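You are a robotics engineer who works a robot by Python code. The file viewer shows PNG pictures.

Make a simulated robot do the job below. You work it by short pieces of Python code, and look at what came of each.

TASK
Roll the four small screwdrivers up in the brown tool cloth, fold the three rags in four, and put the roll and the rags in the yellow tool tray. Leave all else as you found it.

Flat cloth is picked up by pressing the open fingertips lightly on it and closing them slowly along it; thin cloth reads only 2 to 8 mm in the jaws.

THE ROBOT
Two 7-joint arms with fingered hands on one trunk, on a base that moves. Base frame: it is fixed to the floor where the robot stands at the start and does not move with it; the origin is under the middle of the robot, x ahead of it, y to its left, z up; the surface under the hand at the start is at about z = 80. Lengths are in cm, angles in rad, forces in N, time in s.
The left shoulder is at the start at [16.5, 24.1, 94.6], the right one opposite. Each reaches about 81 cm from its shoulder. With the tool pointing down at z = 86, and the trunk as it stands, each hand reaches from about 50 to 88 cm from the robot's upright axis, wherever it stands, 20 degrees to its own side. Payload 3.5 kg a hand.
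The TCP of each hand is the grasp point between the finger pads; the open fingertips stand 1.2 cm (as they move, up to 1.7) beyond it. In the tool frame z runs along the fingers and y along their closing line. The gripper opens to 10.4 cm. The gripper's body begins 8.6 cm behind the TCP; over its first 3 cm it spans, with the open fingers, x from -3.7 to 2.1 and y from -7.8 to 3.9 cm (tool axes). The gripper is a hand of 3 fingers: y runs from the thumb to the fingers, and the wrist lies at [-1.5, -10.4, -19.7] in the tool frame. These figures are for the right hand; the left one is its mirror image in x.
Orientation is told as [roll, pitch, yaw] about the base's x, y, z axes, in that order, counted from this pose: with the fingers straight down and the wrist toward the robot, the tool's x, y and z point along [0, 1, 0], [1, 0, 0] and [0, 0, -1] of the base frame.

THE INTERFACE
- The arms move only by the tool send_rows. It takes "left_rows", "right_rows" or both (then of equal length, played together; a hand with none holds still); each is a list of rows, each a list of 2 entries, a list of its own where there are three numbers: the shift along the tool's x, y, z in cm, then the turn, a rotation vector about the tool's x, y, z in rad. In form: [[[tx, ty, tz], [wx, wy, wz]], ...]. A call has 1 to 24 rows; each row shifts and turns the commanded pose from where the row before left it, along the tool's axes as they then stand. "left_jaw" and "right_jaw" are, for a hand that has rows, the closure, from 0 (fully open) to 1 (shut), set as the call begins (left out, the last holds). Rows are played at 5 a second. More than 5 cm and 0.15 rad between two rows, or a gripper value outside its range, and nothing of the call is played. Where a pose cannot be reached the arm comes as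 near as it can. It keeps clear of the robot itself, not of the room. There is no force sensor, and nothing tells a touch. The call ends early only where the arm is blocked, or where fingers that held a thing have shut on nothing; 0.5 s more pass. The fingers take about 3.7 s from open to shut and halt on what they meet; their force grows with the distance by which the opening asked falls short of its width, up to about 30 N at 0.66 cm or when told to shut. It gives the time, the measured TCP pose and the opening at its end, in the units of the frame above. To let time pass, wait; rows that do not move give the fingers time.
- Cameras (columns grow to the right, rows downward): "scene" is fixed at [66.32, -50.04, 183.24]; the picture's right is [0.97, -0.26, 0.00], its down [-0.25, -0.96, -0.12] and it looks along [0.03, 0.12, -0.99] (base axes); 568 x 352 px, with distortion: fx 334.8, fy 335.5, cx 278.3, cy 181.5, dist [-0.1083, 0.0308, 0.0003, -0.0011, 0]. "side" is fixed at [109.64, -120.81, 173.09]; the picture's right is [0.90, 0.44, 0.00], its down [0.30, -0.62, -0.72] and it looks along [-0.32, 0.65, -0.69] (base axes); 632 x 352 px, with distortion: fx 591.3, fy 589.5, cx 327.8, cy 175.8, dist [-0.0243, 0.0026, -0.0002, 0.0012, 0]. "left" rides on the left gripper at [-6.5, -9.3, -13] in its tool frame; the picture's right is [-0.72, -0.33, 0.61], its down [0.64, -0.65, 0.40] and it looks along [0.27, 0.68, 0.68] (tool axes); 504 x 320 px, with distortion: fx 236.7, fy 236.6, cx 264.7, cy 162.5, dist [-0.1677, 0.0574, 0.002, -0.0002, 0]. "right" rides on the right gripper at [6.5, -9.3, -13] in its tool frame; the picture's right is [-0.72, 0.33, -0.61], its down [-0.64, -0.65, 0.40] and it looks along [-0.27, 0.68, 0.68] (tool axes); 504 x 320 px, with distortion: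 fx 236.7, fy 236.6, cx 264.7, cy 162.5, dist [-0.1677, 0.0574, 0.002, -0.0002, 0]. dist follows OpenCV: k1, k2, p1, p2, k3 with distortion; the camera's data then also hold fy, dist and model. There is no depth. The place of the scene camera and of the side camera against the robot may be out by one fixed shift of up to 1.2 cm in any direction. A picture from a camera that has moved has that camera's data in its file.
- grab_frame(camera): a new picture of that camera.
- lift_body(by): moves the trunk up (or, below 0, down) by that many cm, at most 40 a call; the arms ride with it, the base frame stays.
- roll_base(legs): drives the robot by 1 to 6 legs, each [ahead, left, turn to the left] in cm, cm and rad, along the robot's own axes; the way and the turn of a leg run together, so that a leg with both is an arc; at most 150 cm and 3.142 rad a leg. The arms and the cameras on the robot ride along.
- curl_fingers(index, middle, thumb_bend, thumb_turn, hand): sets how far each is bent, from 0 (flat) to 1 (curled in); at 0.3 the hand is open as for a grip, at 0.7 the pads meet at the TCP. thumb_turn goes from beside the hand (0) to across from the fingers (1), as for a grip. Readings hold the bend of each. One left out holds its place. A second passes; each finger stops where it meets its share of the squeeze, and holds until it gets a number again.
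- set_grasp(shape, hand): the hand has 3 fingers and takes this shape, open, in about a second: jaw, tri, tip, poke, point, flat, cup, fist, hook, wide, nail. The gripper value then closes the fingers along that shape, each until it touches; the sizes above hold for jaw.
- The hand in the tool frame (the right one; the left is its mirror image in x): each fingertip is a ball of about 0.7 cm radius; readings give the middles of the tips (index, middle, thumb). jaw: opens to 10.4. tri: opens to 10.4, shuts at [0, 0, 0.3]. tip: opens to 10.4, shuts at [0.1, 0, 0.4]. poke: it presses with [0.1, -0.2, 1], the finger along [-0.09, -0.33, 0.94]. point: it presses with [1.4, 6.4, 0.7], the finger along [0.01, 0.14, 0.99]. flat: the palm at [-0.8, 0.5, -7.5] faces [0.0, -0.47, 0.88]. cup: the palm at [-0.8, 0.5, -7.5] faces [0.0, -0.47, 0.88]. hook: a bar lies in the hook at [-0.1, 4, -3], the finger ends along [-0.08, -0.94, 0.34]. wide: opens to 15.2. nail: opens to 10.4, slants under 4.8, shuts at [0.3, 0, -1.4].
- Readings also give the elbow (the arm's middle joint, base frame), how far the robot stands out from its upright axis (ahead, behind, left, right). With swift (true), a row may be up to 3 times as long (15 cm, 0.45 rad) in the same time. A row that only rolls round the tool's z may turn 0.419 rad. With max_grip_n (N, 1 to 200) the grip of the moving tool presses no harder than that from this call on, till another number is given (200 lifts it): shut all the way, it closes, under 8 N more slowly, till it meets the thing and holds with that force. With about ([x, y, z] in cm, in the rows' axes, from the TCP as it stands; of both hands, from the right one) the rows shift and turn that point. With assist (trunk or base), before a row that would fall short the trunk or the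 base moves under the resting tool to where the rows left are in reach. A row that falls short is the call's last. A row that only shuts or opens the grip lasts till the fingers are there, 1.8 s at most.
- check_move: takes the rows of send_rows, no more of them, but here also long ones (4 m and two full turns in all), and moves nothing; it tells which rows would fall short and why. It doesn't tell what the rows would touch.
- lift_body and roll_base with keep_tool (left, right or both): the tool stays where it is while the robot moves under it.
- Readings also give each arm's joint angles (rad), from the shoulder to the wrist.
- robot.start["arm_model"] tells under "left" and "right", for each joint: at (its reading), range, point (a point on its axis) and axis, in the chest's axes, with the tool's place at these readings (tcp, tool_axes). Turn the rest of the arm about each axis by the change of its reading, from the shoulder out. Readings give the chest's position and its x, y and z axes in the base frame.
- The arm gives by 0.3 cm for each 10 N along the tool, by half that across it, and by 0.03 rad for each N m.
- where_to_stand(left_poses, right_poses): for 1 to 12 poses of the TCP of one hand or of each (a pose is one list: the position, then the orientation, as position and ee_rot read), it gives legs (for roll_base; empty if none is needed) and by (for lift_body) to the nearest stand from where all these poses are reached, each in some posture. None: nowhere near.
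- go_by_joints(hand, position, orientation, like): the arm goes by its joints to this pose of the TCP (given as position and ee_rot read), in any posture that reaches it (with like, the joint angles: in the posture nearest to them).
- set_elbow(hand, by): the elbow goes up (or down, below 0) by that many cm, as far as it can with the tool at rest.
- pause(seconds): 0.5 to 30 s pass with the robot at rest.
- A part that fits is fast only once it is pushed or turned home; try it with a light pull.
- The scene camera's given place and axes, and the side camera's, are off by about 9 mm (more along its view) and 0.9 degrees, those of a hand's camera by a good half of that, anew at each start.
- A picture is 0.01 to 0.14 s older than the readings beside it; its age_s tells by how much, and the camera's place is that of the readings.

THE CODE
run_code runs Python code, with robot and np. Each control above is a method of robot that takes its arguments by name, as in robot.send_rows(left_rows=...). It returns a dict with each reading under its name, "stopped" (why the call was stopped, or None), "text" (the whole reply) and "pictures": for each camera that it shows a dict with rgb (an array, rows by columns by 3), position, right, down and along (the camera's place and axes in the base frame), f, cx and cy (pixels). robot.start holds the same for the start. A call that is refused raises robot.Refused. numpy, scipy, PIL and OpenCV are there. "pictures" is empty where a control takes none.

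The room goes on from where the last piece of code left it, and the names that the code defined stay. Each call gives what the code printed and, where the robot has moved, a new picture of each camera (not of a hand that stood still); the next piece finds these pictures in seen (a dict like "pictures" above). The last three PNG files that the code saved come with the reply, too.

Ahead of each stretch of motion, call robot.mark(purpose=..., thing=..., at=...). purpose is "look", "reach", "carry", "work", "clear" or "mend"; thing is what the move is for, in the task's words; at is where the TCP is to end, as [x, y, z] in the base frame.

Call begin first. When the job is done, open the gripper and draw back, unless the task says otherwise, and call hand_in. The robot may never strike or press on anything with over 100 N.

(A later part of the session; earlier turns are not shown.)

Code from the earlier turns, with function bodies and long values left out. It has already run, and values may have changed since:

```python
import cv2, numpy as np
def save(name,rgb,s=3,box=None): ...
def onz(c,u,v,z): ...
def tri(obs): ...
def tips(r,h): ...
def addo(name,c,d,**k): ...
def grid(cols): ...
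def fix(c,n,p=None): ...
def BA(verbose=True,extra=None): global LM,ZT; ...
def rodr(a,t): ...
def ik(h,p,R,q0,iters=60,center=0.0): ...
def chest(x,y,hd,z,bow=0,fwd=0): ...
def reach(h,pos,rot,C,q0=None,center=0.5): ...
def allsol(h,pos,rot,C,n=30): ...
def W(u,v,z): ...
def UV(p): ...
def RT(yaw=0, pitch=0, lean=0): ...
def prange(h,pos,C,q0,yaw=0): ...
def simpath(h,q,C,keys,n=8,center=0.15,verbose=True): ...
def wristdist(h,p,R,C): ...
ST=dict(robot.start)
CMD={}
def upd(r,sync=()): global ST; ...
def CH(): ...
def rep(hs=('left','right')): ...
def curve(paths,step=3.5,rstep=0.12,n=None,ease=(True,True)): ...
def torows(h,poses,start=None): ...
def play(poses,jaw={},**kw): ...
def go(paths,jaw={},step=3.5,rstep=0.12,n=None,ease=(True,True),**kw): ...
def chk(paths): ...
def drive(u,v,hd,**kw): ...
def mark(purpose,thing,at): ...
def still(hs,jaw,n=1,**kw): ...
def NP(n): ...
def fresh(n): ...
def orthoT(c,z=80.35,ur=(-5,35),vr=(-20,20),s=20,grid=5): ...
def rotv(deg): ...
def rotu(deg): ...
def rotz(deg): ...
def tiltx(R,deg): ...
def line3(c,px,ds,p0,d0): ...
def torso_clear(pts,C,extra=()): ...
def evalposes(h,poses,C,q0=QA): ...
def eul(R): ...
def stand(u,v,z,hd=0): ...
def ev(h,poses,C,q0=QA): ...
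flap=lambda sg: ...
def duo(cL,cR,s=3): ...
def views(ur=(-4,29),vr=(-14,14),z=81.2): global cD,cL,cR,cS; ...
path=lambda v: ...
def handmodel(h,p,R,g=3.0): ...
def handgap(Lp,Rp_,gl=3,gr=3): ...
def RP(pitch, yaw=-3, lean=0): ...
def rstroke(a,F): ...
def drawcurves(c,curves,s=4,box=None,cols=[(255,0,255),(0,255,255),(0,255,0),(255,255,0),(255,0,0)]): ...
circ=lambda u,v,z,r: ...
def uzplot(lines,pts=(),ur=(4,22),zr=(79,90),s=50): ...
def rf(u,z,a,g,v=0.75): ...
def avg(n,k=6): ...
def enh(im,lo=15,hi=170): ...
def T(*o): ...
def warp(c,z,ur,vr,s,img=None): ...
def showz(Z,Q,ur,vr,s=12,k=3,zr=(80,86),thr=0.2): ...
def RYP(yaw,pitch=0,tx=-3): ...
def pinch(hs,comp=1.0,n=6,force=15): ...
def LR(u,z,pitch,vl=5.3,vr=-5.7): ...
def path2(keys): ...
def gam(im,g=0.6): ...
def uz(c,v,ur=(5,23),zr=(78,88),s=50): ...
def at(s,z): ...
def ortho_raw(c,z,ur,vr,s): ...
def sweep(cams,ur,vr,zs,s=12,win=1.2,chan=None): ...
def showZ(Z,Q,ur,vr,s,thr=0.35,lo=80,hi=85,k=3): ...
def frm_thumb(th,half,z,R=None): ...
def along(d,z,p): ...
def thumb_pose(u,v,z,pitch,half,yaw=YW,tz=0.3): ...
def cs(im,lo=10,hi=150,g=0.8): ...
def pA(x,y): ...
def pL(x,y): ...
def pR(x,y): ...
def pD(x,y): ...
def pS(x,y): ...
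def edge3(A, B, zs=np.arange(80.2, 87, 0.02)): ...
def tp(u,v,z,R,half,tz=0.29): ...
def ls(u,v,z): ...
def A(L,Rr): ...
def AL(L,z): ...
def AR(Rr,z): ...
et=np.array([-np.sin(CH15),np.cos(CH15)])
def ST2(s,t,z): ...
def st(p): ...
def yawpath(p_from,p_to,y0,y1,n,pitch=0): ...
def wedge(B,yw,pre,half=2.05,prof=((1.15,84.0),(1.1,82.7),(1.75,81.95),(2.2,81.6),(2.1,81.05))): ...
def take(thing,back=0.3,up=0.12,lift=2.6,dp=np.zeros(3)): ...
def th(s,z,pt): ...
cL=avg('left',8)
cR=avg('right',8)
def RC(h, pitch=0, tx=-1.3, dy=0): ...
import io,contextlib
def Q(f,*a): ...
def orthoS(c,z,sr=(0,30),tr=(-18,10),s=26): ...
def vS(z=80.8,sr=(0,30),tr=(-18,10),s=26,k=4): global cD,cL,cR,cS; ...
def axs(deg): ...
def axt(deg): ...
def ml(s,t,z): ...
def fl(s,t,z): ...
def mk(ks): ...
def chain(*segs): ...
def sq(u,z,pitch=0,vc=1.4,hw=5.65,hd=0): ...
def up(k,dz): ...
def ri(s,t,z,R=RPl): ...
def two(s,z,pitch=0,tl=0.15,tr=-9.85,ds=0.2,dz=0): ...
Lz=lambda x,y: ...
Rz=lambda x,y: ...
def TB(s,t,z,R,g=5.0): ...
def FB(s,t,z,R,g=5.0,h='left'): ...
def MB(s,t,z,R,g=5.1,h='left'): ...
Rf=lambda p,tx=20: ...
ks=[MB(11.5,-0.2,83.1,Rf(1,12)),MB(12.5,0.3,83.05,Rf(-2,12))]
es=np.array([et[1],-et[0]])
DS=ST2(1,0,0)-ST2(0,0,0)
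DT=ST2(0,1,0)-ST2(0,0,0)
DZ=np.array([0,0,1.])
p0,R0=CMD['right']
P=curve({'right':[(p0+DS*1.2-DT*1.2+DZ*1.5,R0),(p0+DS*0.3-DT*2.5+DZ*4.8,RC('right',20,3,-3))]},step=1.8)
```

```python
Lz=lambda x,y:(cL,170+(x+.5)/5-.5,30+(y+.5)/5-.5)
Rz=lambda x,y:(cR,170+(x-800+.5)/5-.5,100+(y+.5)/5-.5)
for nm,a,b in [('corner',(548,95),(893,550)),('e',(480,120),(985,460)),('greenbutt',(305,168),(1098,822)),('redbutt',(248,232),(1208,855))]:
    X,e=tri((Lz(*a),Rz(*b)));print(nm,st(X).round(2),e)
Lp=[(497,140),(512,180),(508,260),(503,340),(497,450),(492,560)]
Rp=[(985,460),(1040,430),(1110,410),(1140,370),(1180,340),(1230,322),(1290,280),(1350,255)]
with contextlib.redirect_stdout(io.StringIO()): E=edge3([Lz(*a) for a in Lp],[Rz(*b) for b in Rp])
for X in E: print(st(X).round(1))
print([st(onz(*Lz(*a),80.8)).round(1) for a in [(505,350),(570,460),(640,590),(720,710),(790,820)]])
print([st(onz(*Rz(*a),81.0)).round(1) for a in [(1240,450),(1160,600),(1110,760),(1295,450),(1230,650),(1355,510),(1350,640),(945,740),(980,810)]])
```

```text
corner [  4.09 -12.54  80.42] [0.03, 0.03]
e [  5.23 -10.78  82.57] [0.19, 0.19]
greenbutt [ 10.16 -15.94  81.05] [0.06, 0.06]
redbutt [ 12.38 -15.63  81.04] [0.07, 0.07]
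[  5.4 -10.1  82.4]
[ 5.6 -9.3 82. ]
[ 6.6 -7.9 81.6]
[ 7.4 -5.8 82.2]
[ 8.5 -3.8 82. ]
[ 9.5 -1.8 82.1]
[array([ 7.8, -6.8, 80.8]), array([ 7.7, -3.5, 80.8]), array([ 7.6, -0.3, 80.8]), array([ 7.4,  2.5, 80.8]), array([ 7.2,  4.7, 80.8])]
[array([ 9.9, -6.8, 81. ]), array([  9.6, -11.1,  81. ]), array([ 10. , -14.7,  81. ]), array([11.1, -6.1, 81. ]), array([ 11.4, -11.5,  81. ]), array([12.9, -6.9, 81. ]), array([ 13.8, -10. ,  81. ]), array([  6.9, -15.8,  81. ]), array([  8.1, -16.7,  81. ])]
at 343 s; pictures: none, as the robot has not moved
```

```python
Rg=lambda p,tx=14:RC('right',p,tx,0)
M=lambda s,t,z,R:MB(s,t,z,R,5.1,'right')
ks=[M(5.5,-10.3,87.6,Rg(6,10)),M(3.3,-10.6,84.5,Rg(-4)),M(3.4,-10.7,81.8,Rg(-5))]
ks2=[M(4.5,-10.7,81.2,Rg(-5)),M(6.5,-10.8,81.15,Rg(-5)),M(7.8,-10.9,81.25,Rg(-5)),M(8.15,-11.0,82.1,Rg(-4)),M(8.85,-11.1,82.85,Rg(-2)),M(10.0,-11.3,83.15,Rg(0)),M(11.8,-11.6,83.1,Rg(1))]
P=chain(({'right':ks},dict(step=2.2,ease=(True,False))),({'right':ks2},dict(step=0.8,ease=(False,True))))
print(len(P['right']),min(handgap(CMD['left'],k,5,5) for k in P['right']))
r=chk(P)
if 'every row' in r['text']:
    mark('work','brown tool cloth',P['right'][-1][0])
    play(P,{'right':0.17})
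    print([st(t).round(2) for t in tips(ST,'right')],ST['right_fingertips'])
    vS(82,(-2,28),(-20,10))
    save('c.png',np.hstack([cs(cL['rgb'],5,150,0.65)[30:230,170:330],cs(cR['rgb'],5,150,0.65)[60:260,170:330]]),5)
```

```text
21 (5.2, 5, 4)
every row is in reach
right fingertips at the last pose, as now bent (base frame): [[48.5, -47.3, 83.7], [50.2, -47.1, 83.7], [50.1, -52.7, 85.1]]
[array([ 10.06, -11.56,  83.23]), array([ 11.78, -11.64,  83.17]), array([ 10.72, -21.39,  85.75])] [[0.63, 5.05, 0.32], [-1.09, 4.98, 0.37], [0.0, -5.1, 0.24]]
at 348 s; pictures: scene, right, side, a.png, b.png, c.png
```

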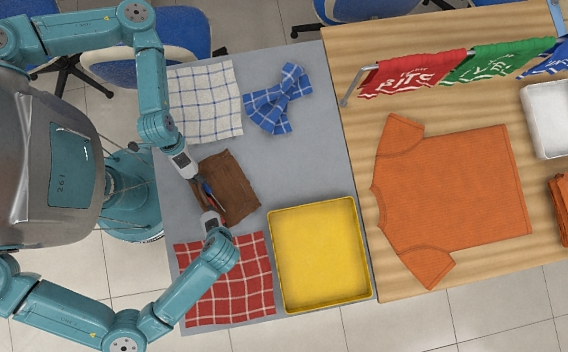

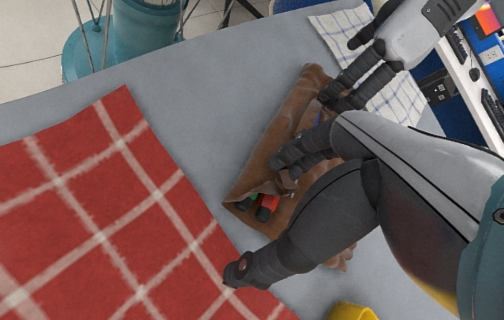

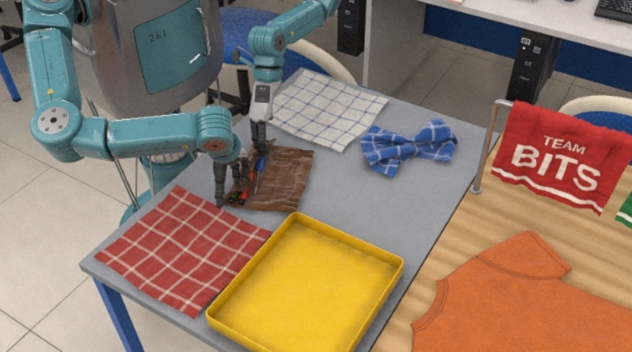

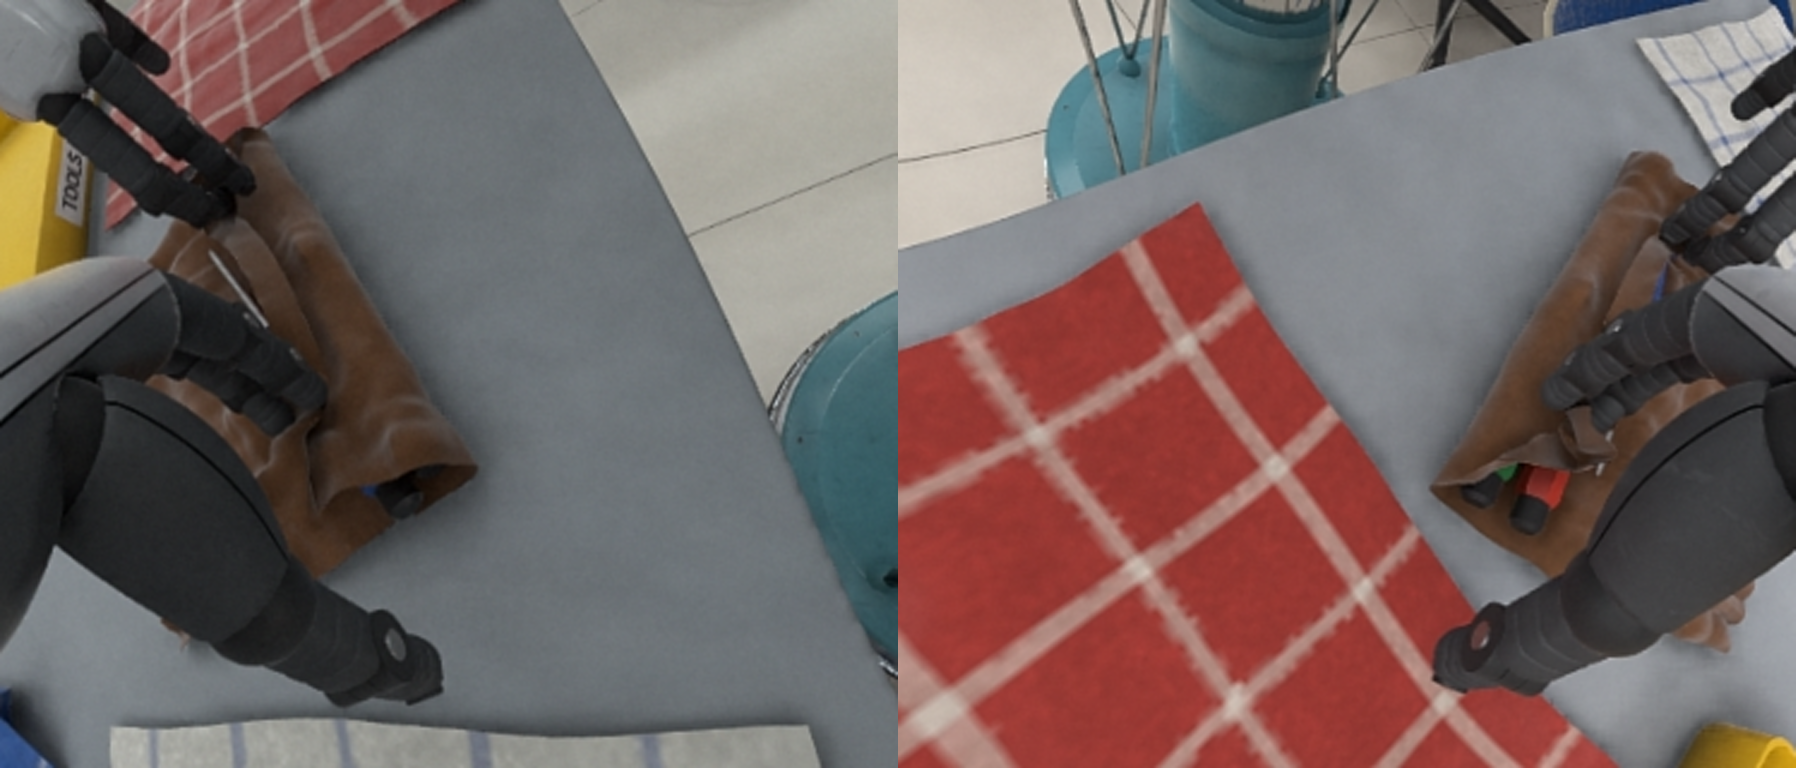

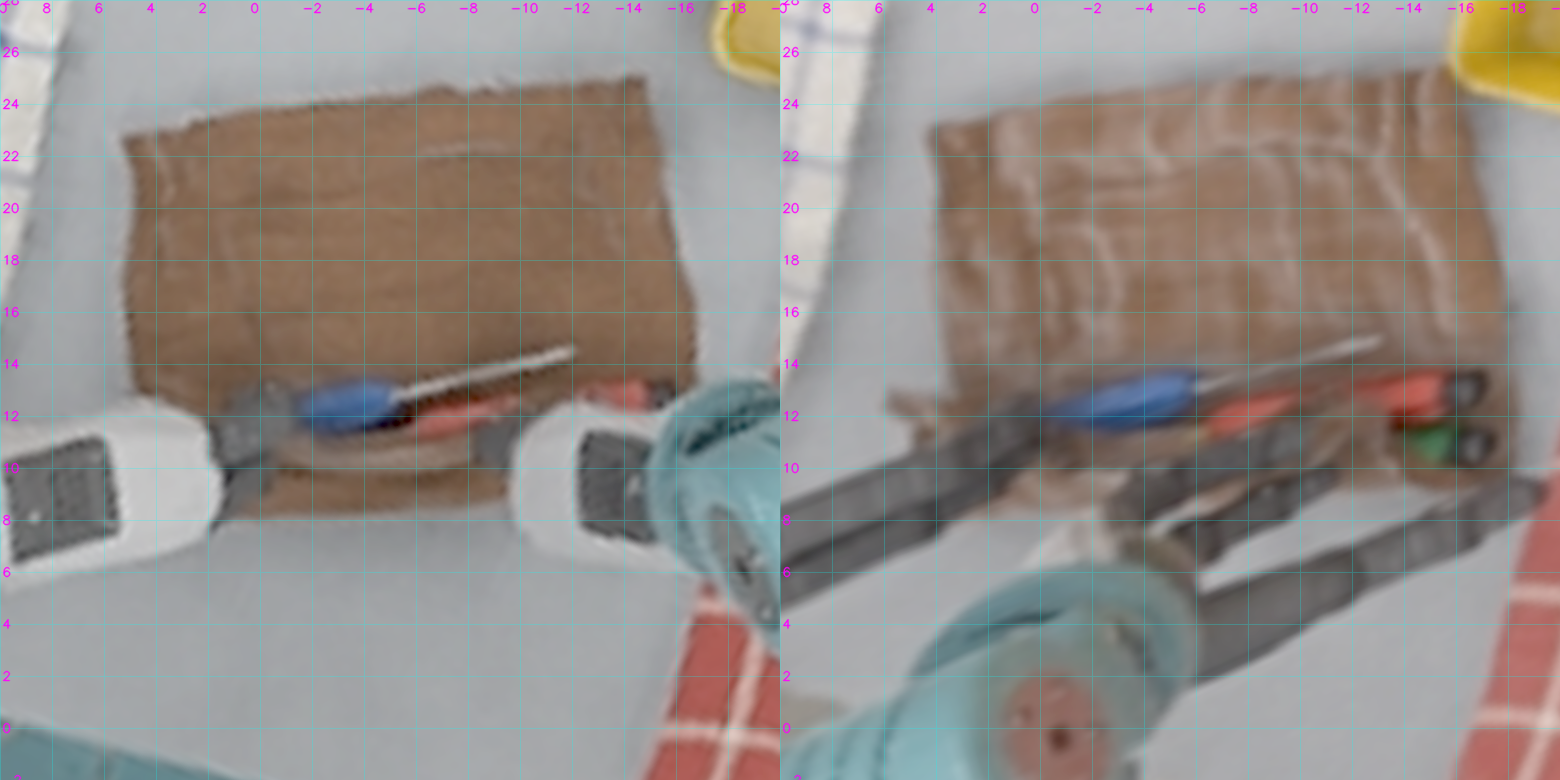

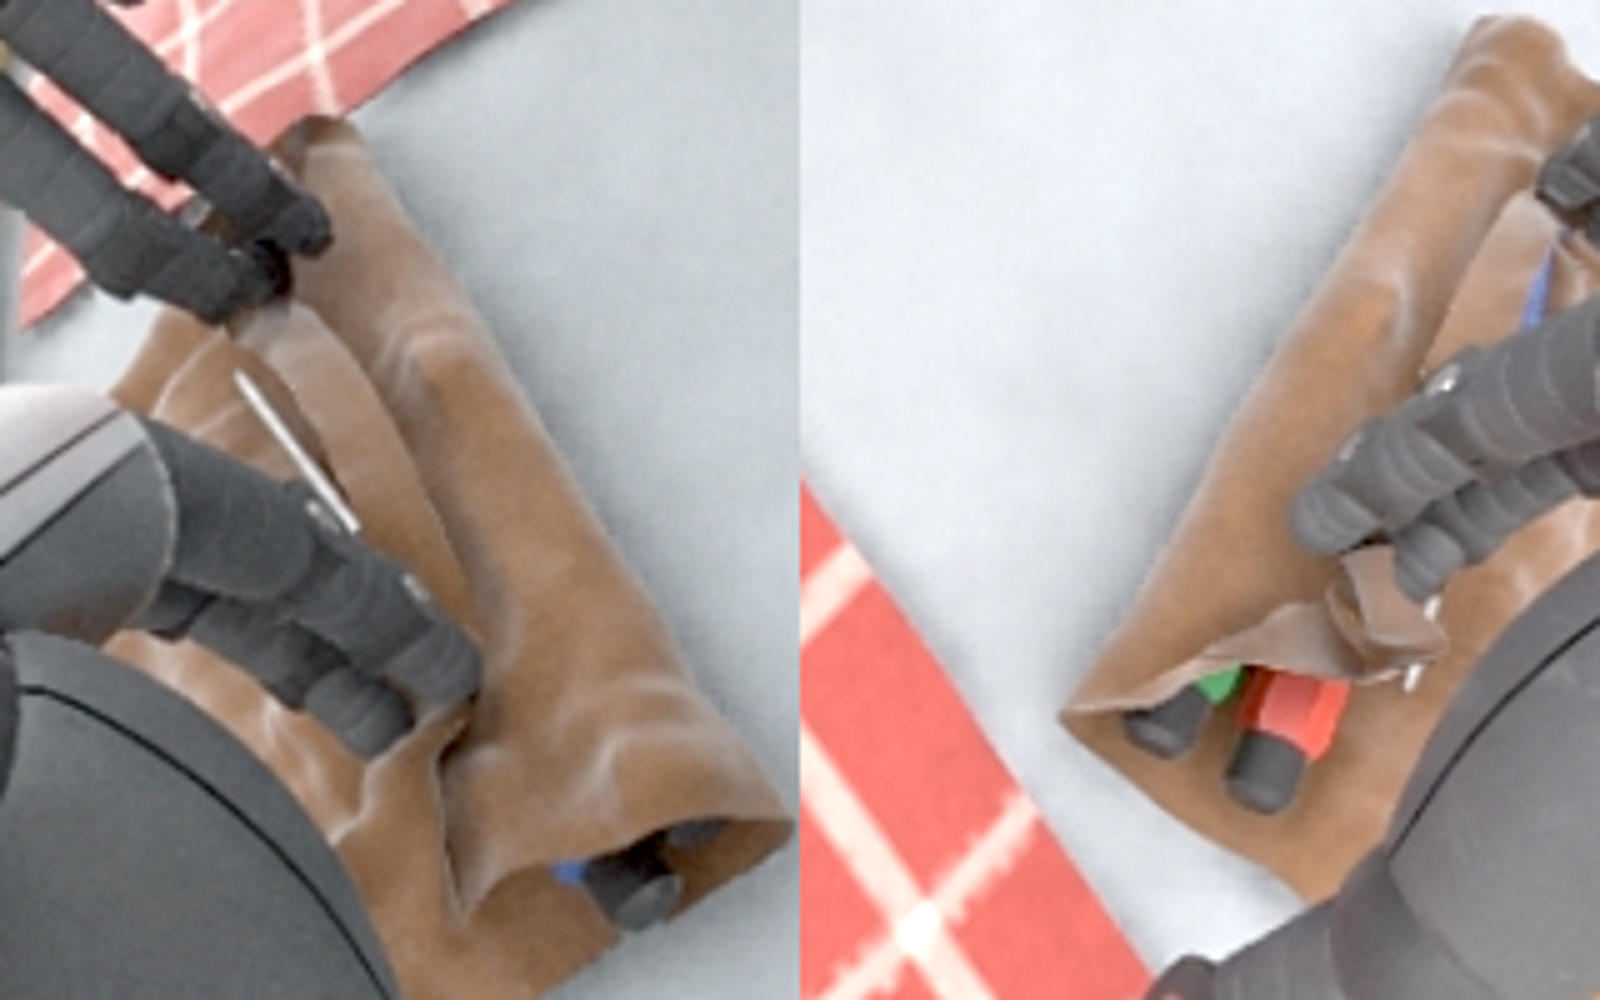

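```python
P=curve({'left':[MB(12.9,0.4,83.0,Rf(-3,12)),MB(13.6,0.7,83.0,Rf(-6,12)),MB(14.4,1.1,82.95,Rf(-9,12))],
         'right':[M(13.0,-11.9,83.05,Rg(-2)),M(14.2,-12.4,83.05,Rg(-6)),M(15.4,-13.0,83.0,Rg(-9))]},step=0.7)
r=chk(P)
if 'every row' in r['text']:
    mark('work','brown tool cloth',P['right'][-1][0])
    play(P)
    for h in ('left','right'): print([st(t).round(2) for t in tips(ST,h)],ST[h+'_fingertips'])
    vS(82,(-2,28),(-20,10))
    save('c.png',np.hstack([cs(cL['rgb'],5,150,0.65)[30:230,190:350],cs(cR['rgb'],5,150,0.65)[30:230,170:330]]),5)
```

```text
every row is in reach
left fingertips at the last pose, as now bent (base frame): [[48.6, -32.4, 82.6], [50.3, -32.0, 82.9], [45.9, -23.0, 84.9]]
right fingertips at the last pose, as now bent (base frame): [[52.0, -46.0, 82.8], [53.6, -45.7, 83.0], [53.8, -55.6, 85.4]]
[array([12.78,  0.95, 82.69]), array([14.41,  1.05, 82.88]), array([11.62, 10.73, 84.92])] [[-0.55, 5.0, 0.36], [1.09, 5.14, 0.4], [0.01, -5.08, 0.28]]
[array([ 13.58, -12.92,  82.84]), array([ 15.28, -13.  ,  83.07]), array([ 13.83, -22.74,  85.46])] [[0.63, 5.05, 0.32], [-1.09, 4.98, 0.37], [0.0, -5.1, 0.24]]
at 350 s; pictures: scene, right, left, side, a.png, b.png, c.png
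```

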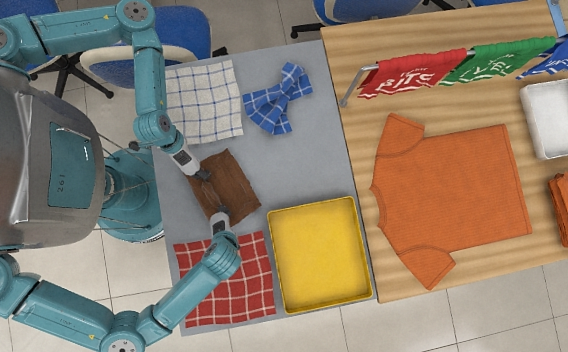

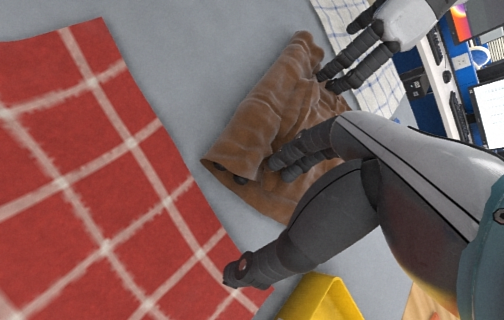

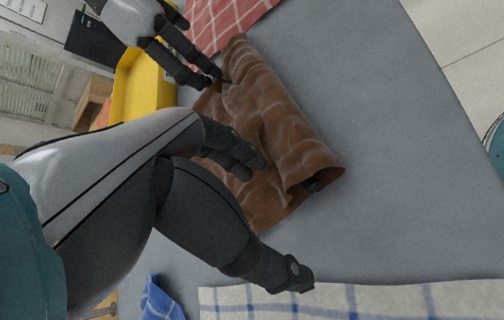

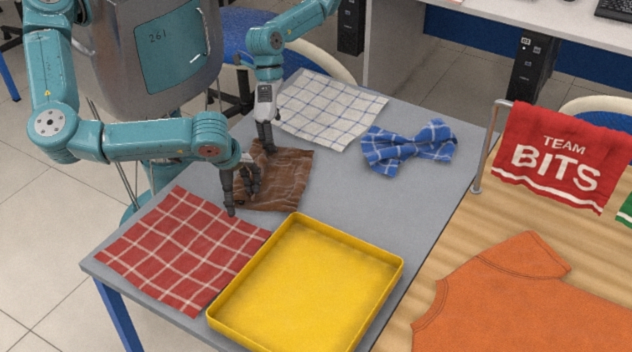

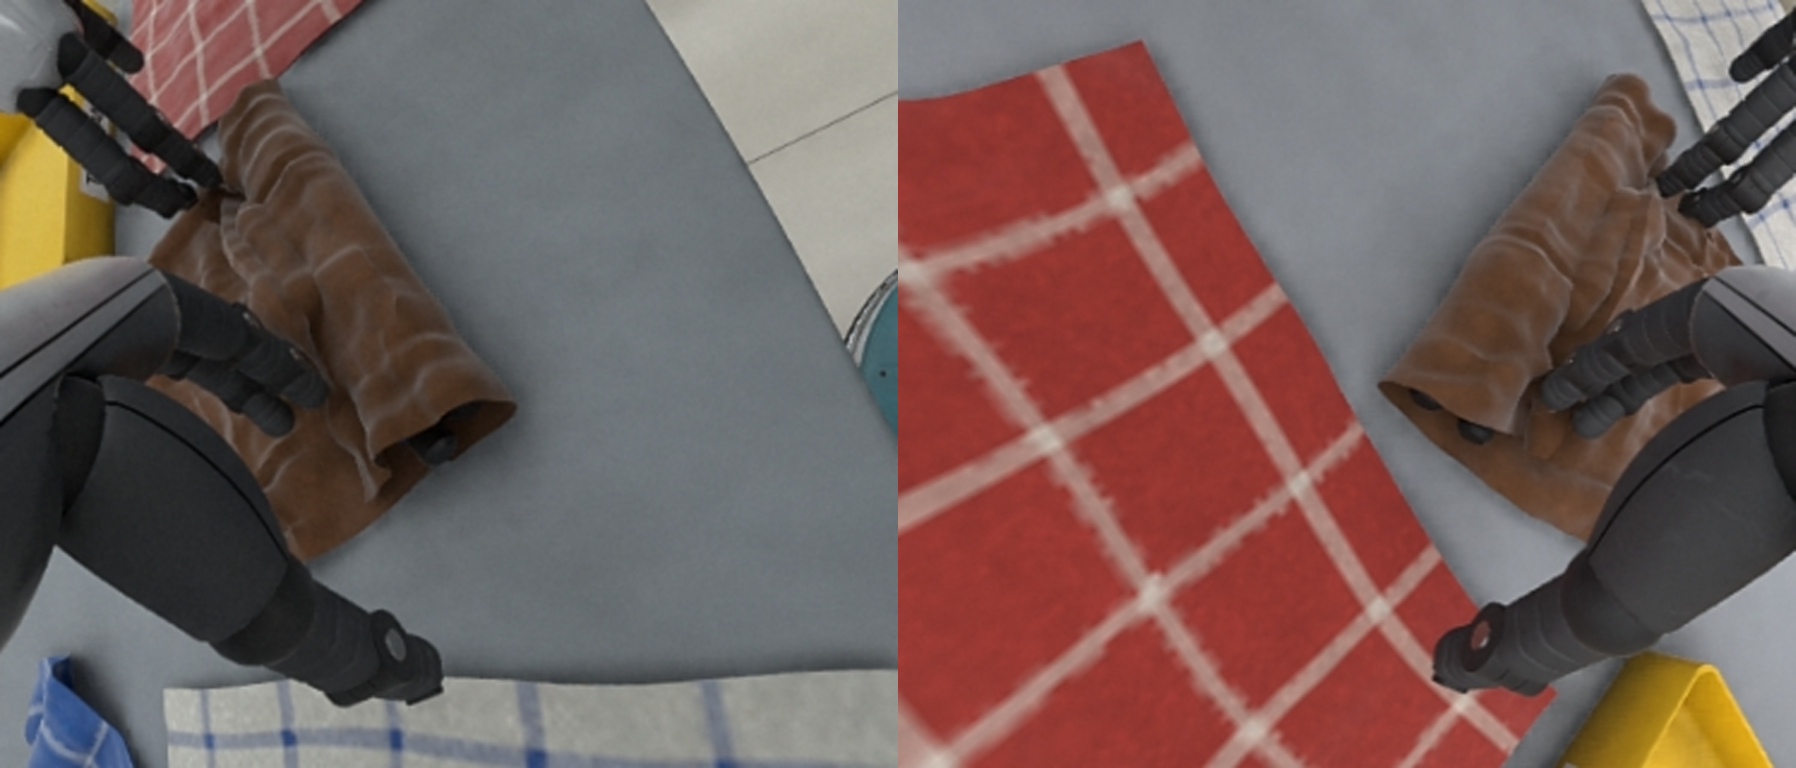

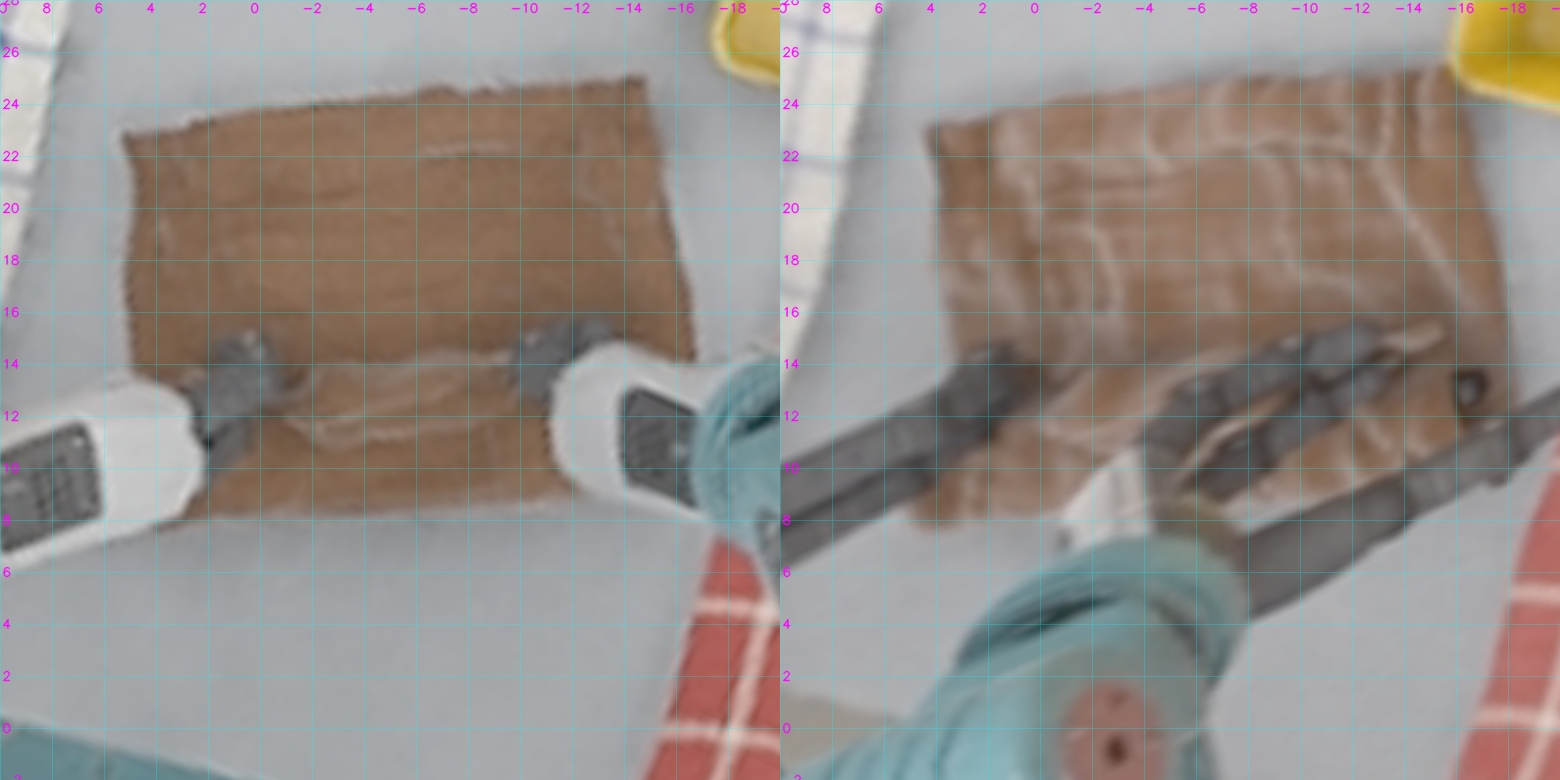

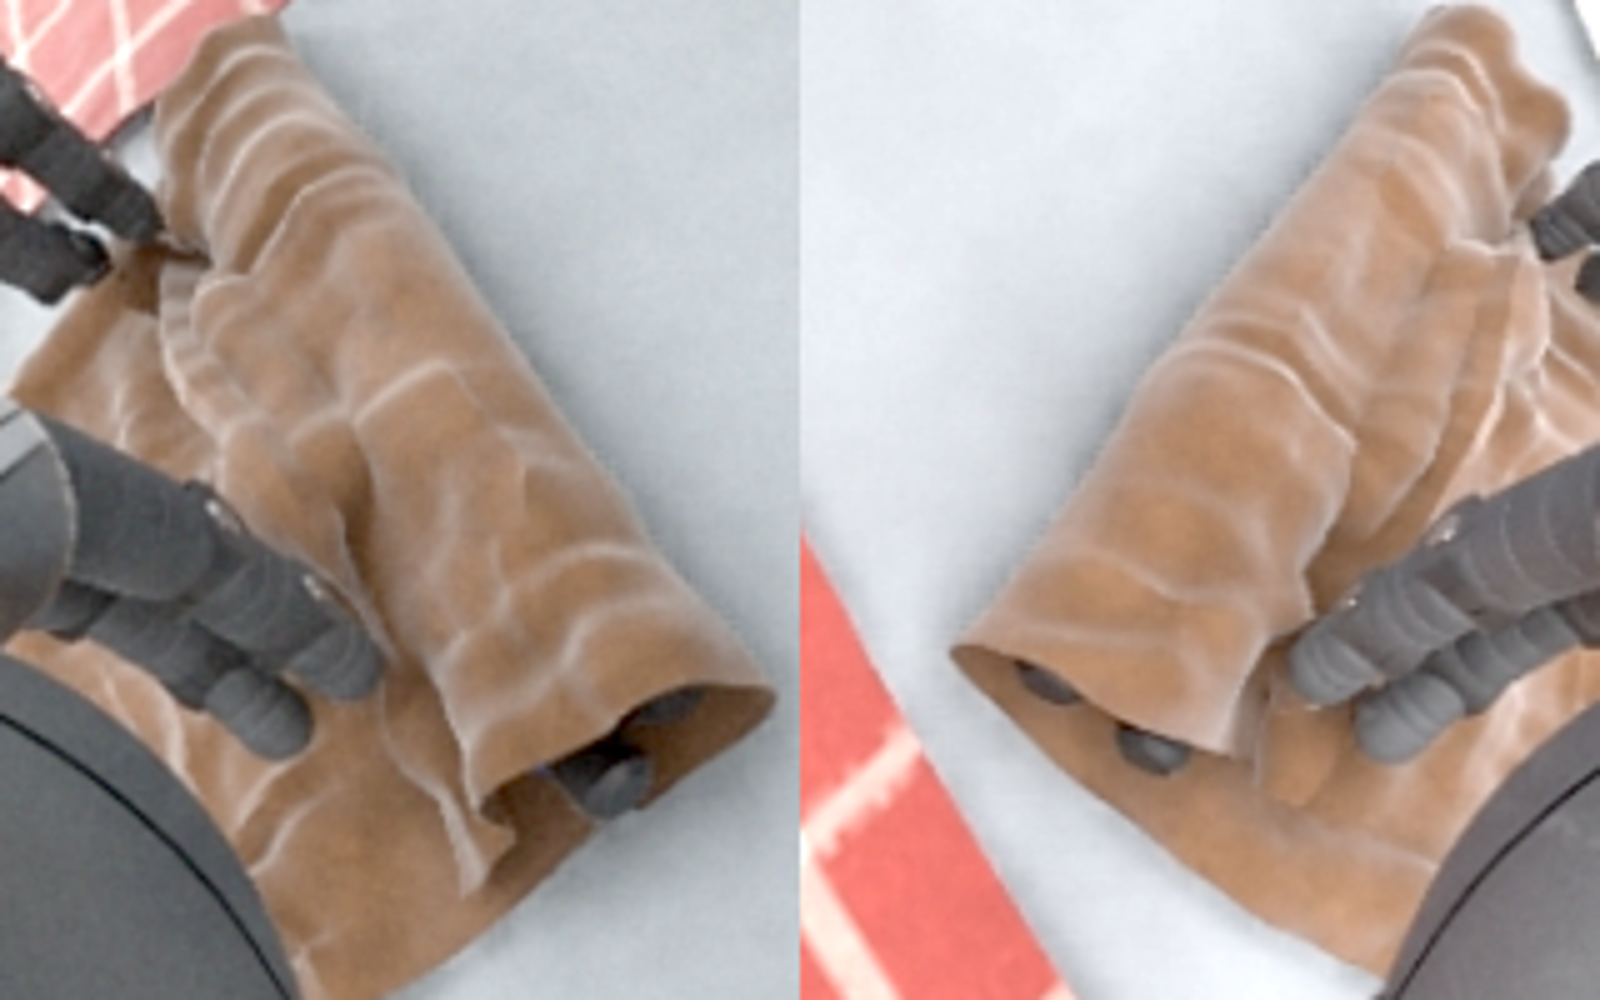

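```python
def two2(s,z,pitch=0,tl=0.4,tr=-10.6,ds=1.05,dl=5,dr=-2):
    return {'left':(ST2(s,tl,z),RC('left',pitch,-1.3,dl)),'right':(ST2(s+ds,tr,z),RC('right',pitch,-1.3,dr))}
k1={'left':MB(15.6,0.6,84.3,Rf(-6,9)),'right':M(16.6,-12,84.4,Rg(-6,10))}
P=curve(mk([k1,two2(19.6,84.4),two2(20.9,82.9)]),step=2.0)
print(len(P['left']),min(handgap(a,b,3,3) for a,b in zip(P['left'],P['right'])))
r=chk(P)
r2=chk({h:P[h]+[two2(20.9,81.05)[h]] for h in P})
if 'every row' in r['text']:
    mark('reach','brown tool cloth',P['right'][-1][0])
    play(P,{'left':0.64,'right':0.64})
    rep()
    vS(80.5,(2,30),(-20,10))
```

```text
9 (0.7, 5, 5)
every row is in reach
left fingertips at the last pose, as now bent (base frame): [[57.5, -36.6, 82.6], [59.2, -36.3, 82.6], [55.5, -26.7, 82.4]]
right fingertips at the last pose, as now bent (base frame): [[58.3, -37.2, 82.6], [60.0, -37.0, 82.6], [60.3, -47.2, 82.5]]
every row is in reach
left fingertips at the last pose, as now bent (base frame): [[57.5, -36.6, 80.7], [59.2, -36.3, 80.7], [55.5, -26.7, 80.6]]
right fingertips at the last pose, as now bent (base frame): [[58.3, -37.2, 80.8], [60.0, -37.0, 80.8], [60.3, -47.2, 80.6]]
t 351.9 stopped: None base [5.17, -21.84, -0.211] chest [10.6, -23.09, 117.03]
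  left uvz [20.05  5.81 82.84] err [-0.04  0.02 -0.06] rot err 0.008 w 3.68 elbow [44.7, 5.3, 104.4] q [ 1.26  0.46 -1.38  1.55  1.19 -0.86 -0.06]
     tips [[20.39, 3.16, 82.49], [21.91, 3.75, 82.54], [19.07, 8.43, 82.41]] tool [[-0.58, 2.6, 0.43], [1.05, 2.56, 0.37], [-0.02, -2.81, 0.35]] bend [0.55, 0.56, 0.55, 1.0]
  right uvz [23.84 -4.68 82.88] err [-0.11 -0.11 -0.02] rot err 0.012 w 3.74 elbow [34.9, -54.9, 106.6] q [ 1.34  0.15 -1.08  0.58  1.69 -1.48 -1.61]
     tips [[22.68, -2.34, 82.57], [24.37, -2.09, 82.44], [24.39, -7.31, 82.53]] tool [[0.63, 2.52, 0.39], [-1.08, 2.4, 0.51], [0.03, -2.7, 0.27]] bend [0.56, 0.57, 0.54, 1.0]
at 352 s; pictures: scene, right, left, side, a.png, b.png, c.png
```

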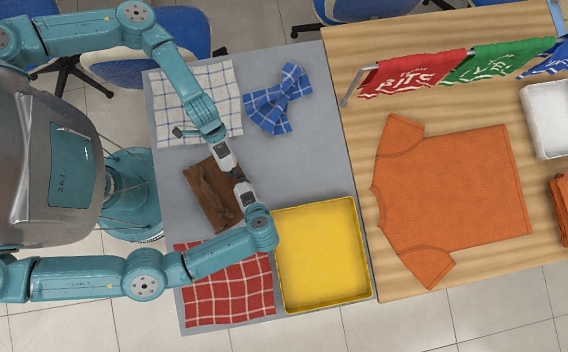

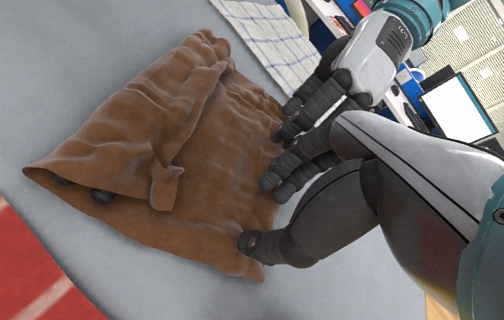

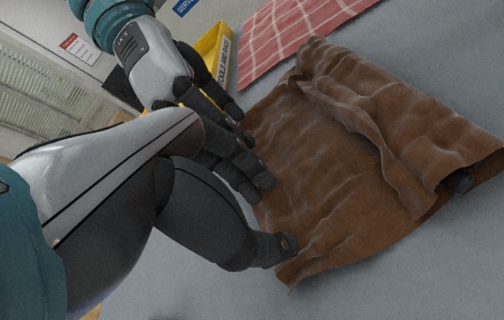

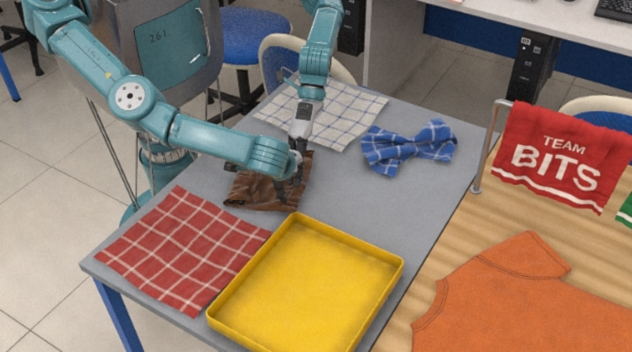

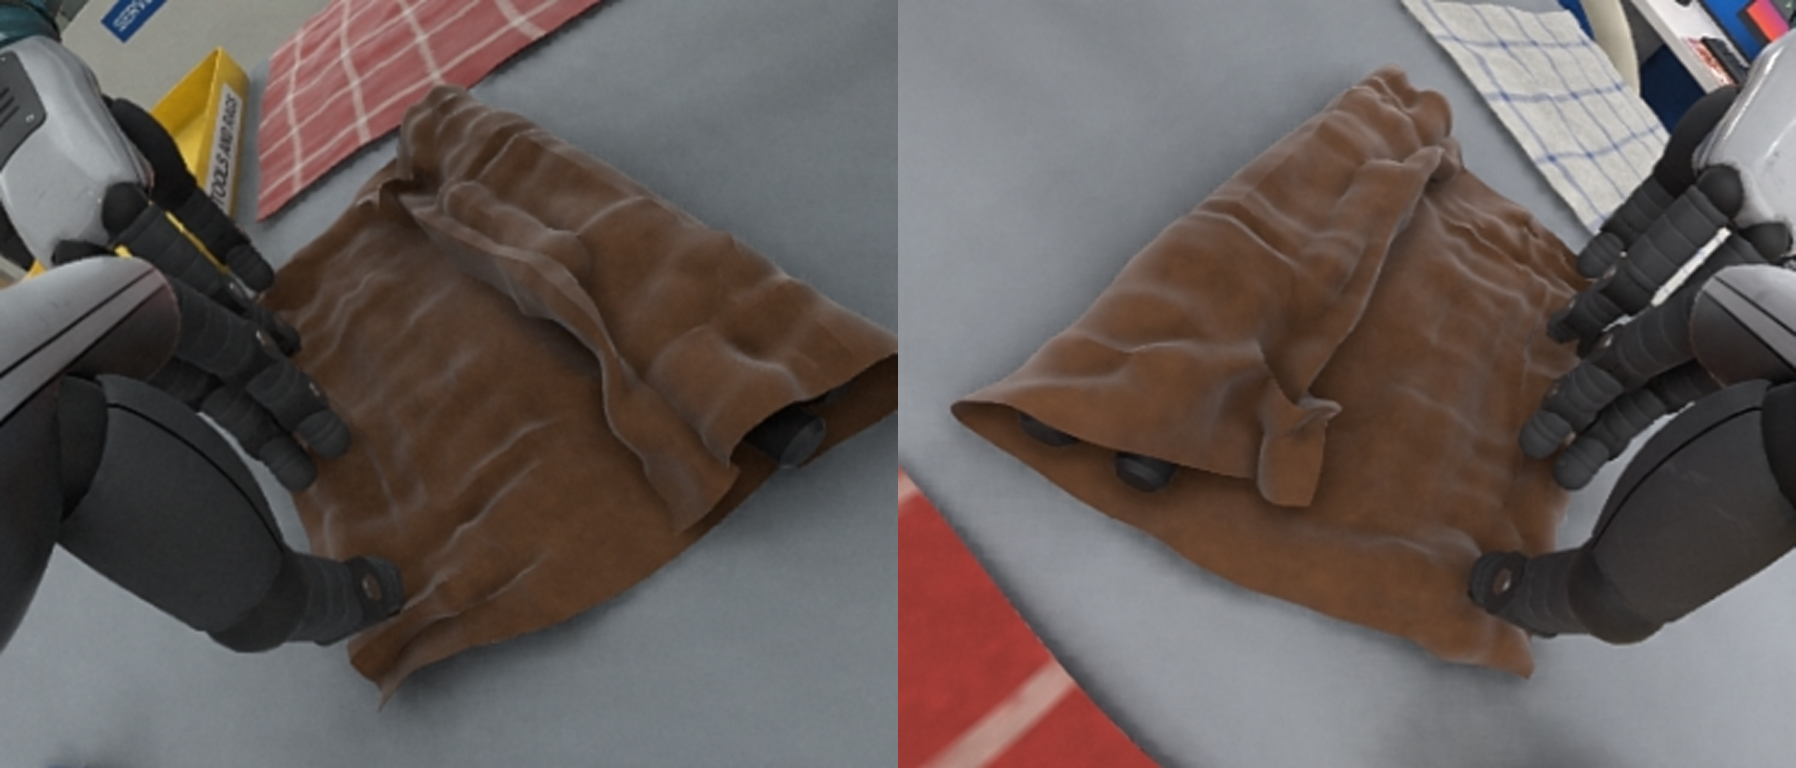

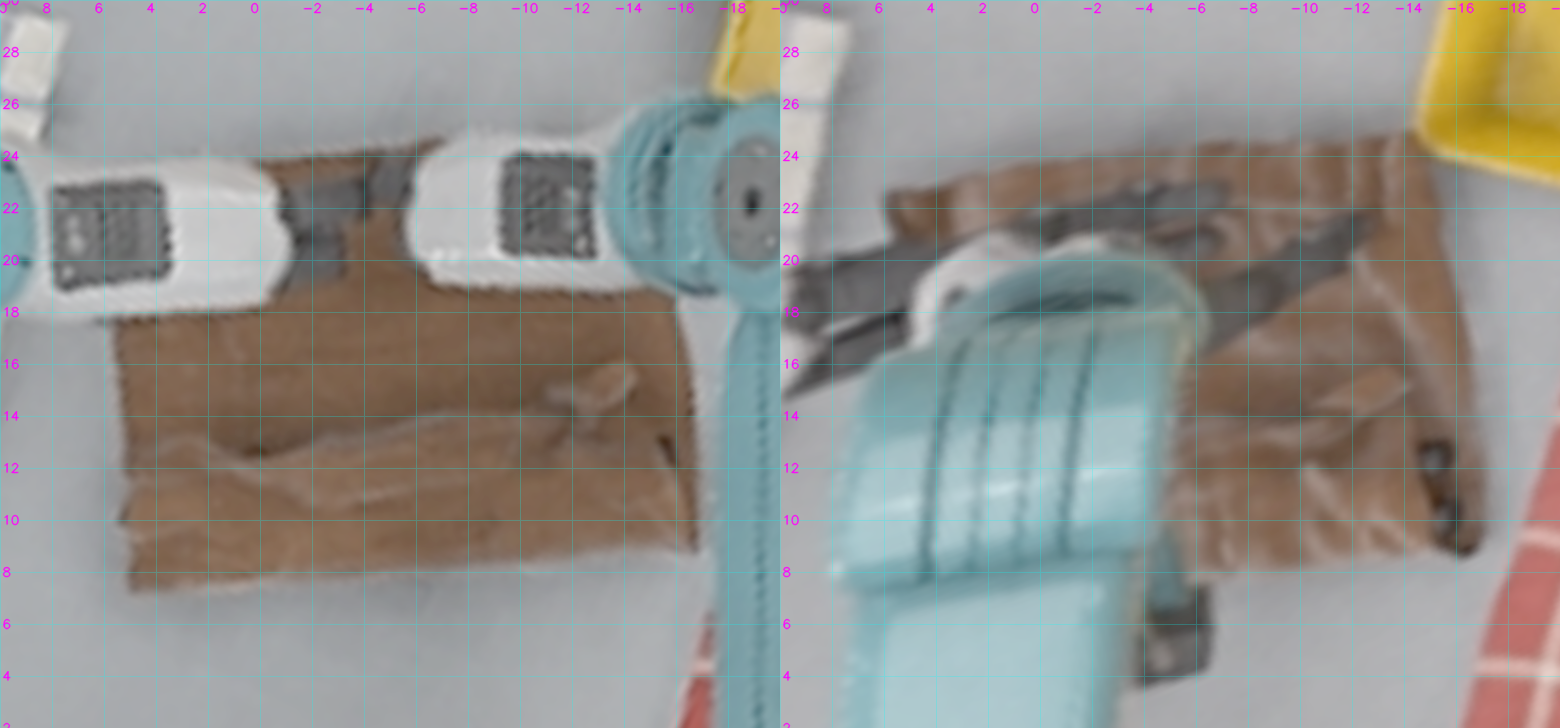

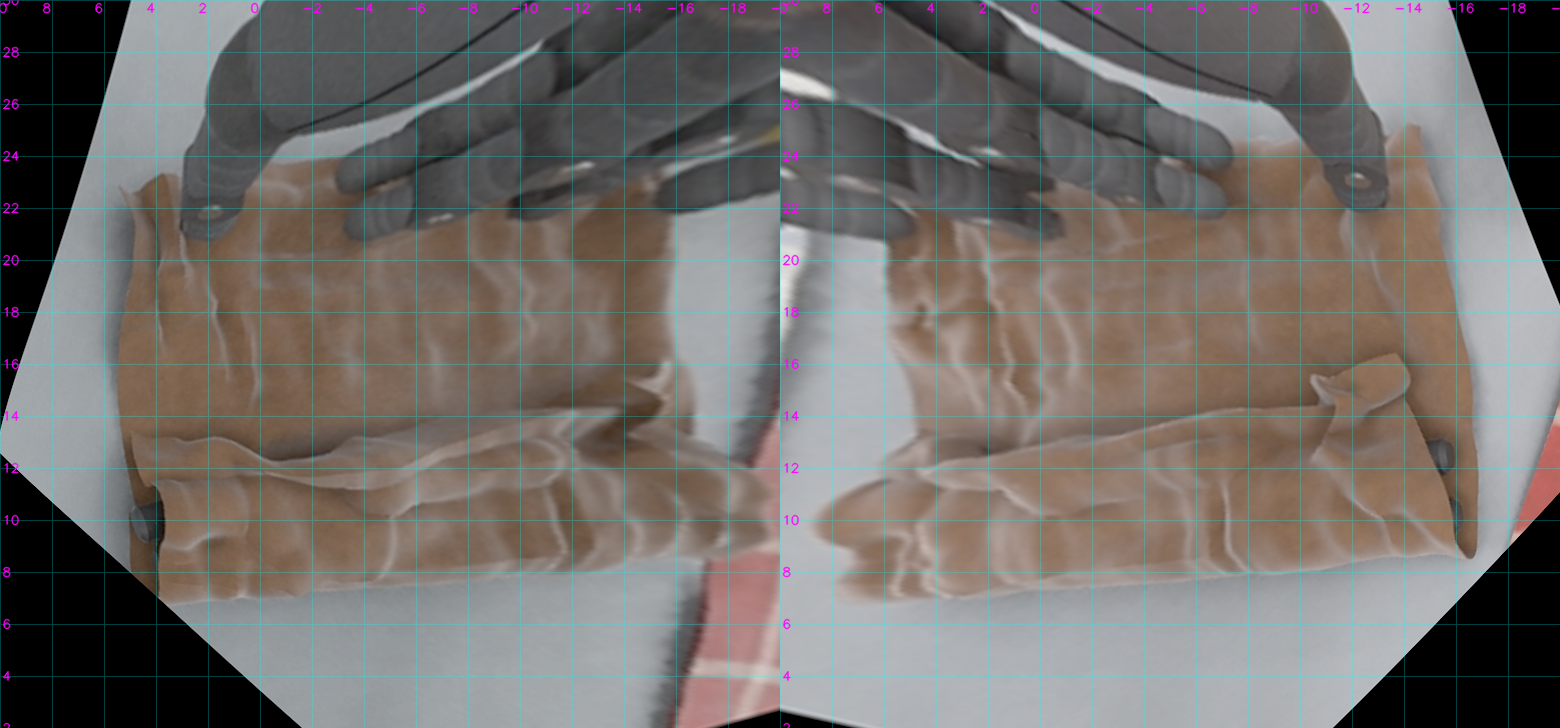

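```python
k=two2(21.2,81.08,tl=0.3,tr=-10.7,ds=1.0)
P=curve(mk([up(k,0.7),k]),step=0.7)
mark('reach','brown tool cloth',k['right'][0])
play(P)
for h in ('left','right'): print([st(t).round(2) for t in tips(ST,h)],ST[h+'_fingertips'])
pinch(('left','right'),1.8,8,12)
for h in ('left','right'): print([st(t).round(2) for t in tips(ST,h)],ST[h+'_fingertips'])
k0={h:CMD[h] for h in CMD}
k1={h:(k0[h][0]-DS*0.5+DZ*1.8,k0[h][1]) for h in k0}
mark('work','brown tool cloth',k1['right'][0])
play(curve(mk([k1]),step=0.7))
rep()
vS(80.5,(2,30),(-20,10))
```

```text
[array([20.83, -2.24, 80.93]), array([22.51, -2.03, 81.02]), array([20.91,  3.2 , 80.84])] [[-0.58, 2.6, 0.43], [1.11, 2.54, 0.34], [-0.02, -2.81, 0.35]]
[array([21.63, -8.31, 81.01]), array([23.34, -8.33, 81.03]), array([ 21.97, -13.55,  80.98])] [[0.63, 2.52, 0.39], [-1.08, 2.58, 0.37], [0.03, -2.7, 0.27]]
[array([20.72, -1.77, 80.95]), array([22.49, -1.41, 80.87]), array([21.23, -0.38, 80.91])] [[-0.66, 0.22, 0.37], [1.13, 0.02, 0.44], [-0.04, -1.12, 0.36]]
[array([21.47, -8.53, 81.04]), array([23.26, -8.95, 80.85]), array([22.17, -9.75, 80.97])] [[0.69, 0.32, 0.37], [-1.11, -0.03, 0.54], [-0.05, -0.87, 0.4]]
t 357.0 stopped: None base [5.17, -21.84, -0.211] chest [10.57, -23.07, 117.1]
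  left uvz [20.53  3.95 82.81] err [-0.01 -0.01 -0.07] rot err 0.012 w 0.0 elbow [45.0, 3.5, 104.5] q [ 1.27  0.4  -1.39  1.49  1.19 -0.85 -0.06]
     tips [[19.8, 3.67, 82.56], [21.6, 4.3, 82.37], [20.28, 5.0, 82.36]] tool [[-0.78, 0.0, 0.25], [1.13, 0.02, 0.44], [0.13, -1.09, 0.41]] bend [0.71, 0.71, 0.7, 1.0]
  right uvz [23.25 -2.95 82.9 ] err [-0.07  0.02  0.02] rot err 0.012 w 0.0 elbow [34.7, -54.7, 106.0] q [ 1.32  0.14 -1.07  0.65  1.67 -1.46 -1.56]
     tips [[22.41, -2.81, 82.46], [24.34, -2.72, 82.35], [23.49, -3.78, 82.47]] tool [[0.79, 0.31, 0.45], [-1.11, -0.03, 0.54], [-0.05, -0.87, 0.4]] bend [0.7, 0.71, 0.7, 1.0]
at 357 s; pictures: scene, right, left, side, a.png, b.png, c.png
```

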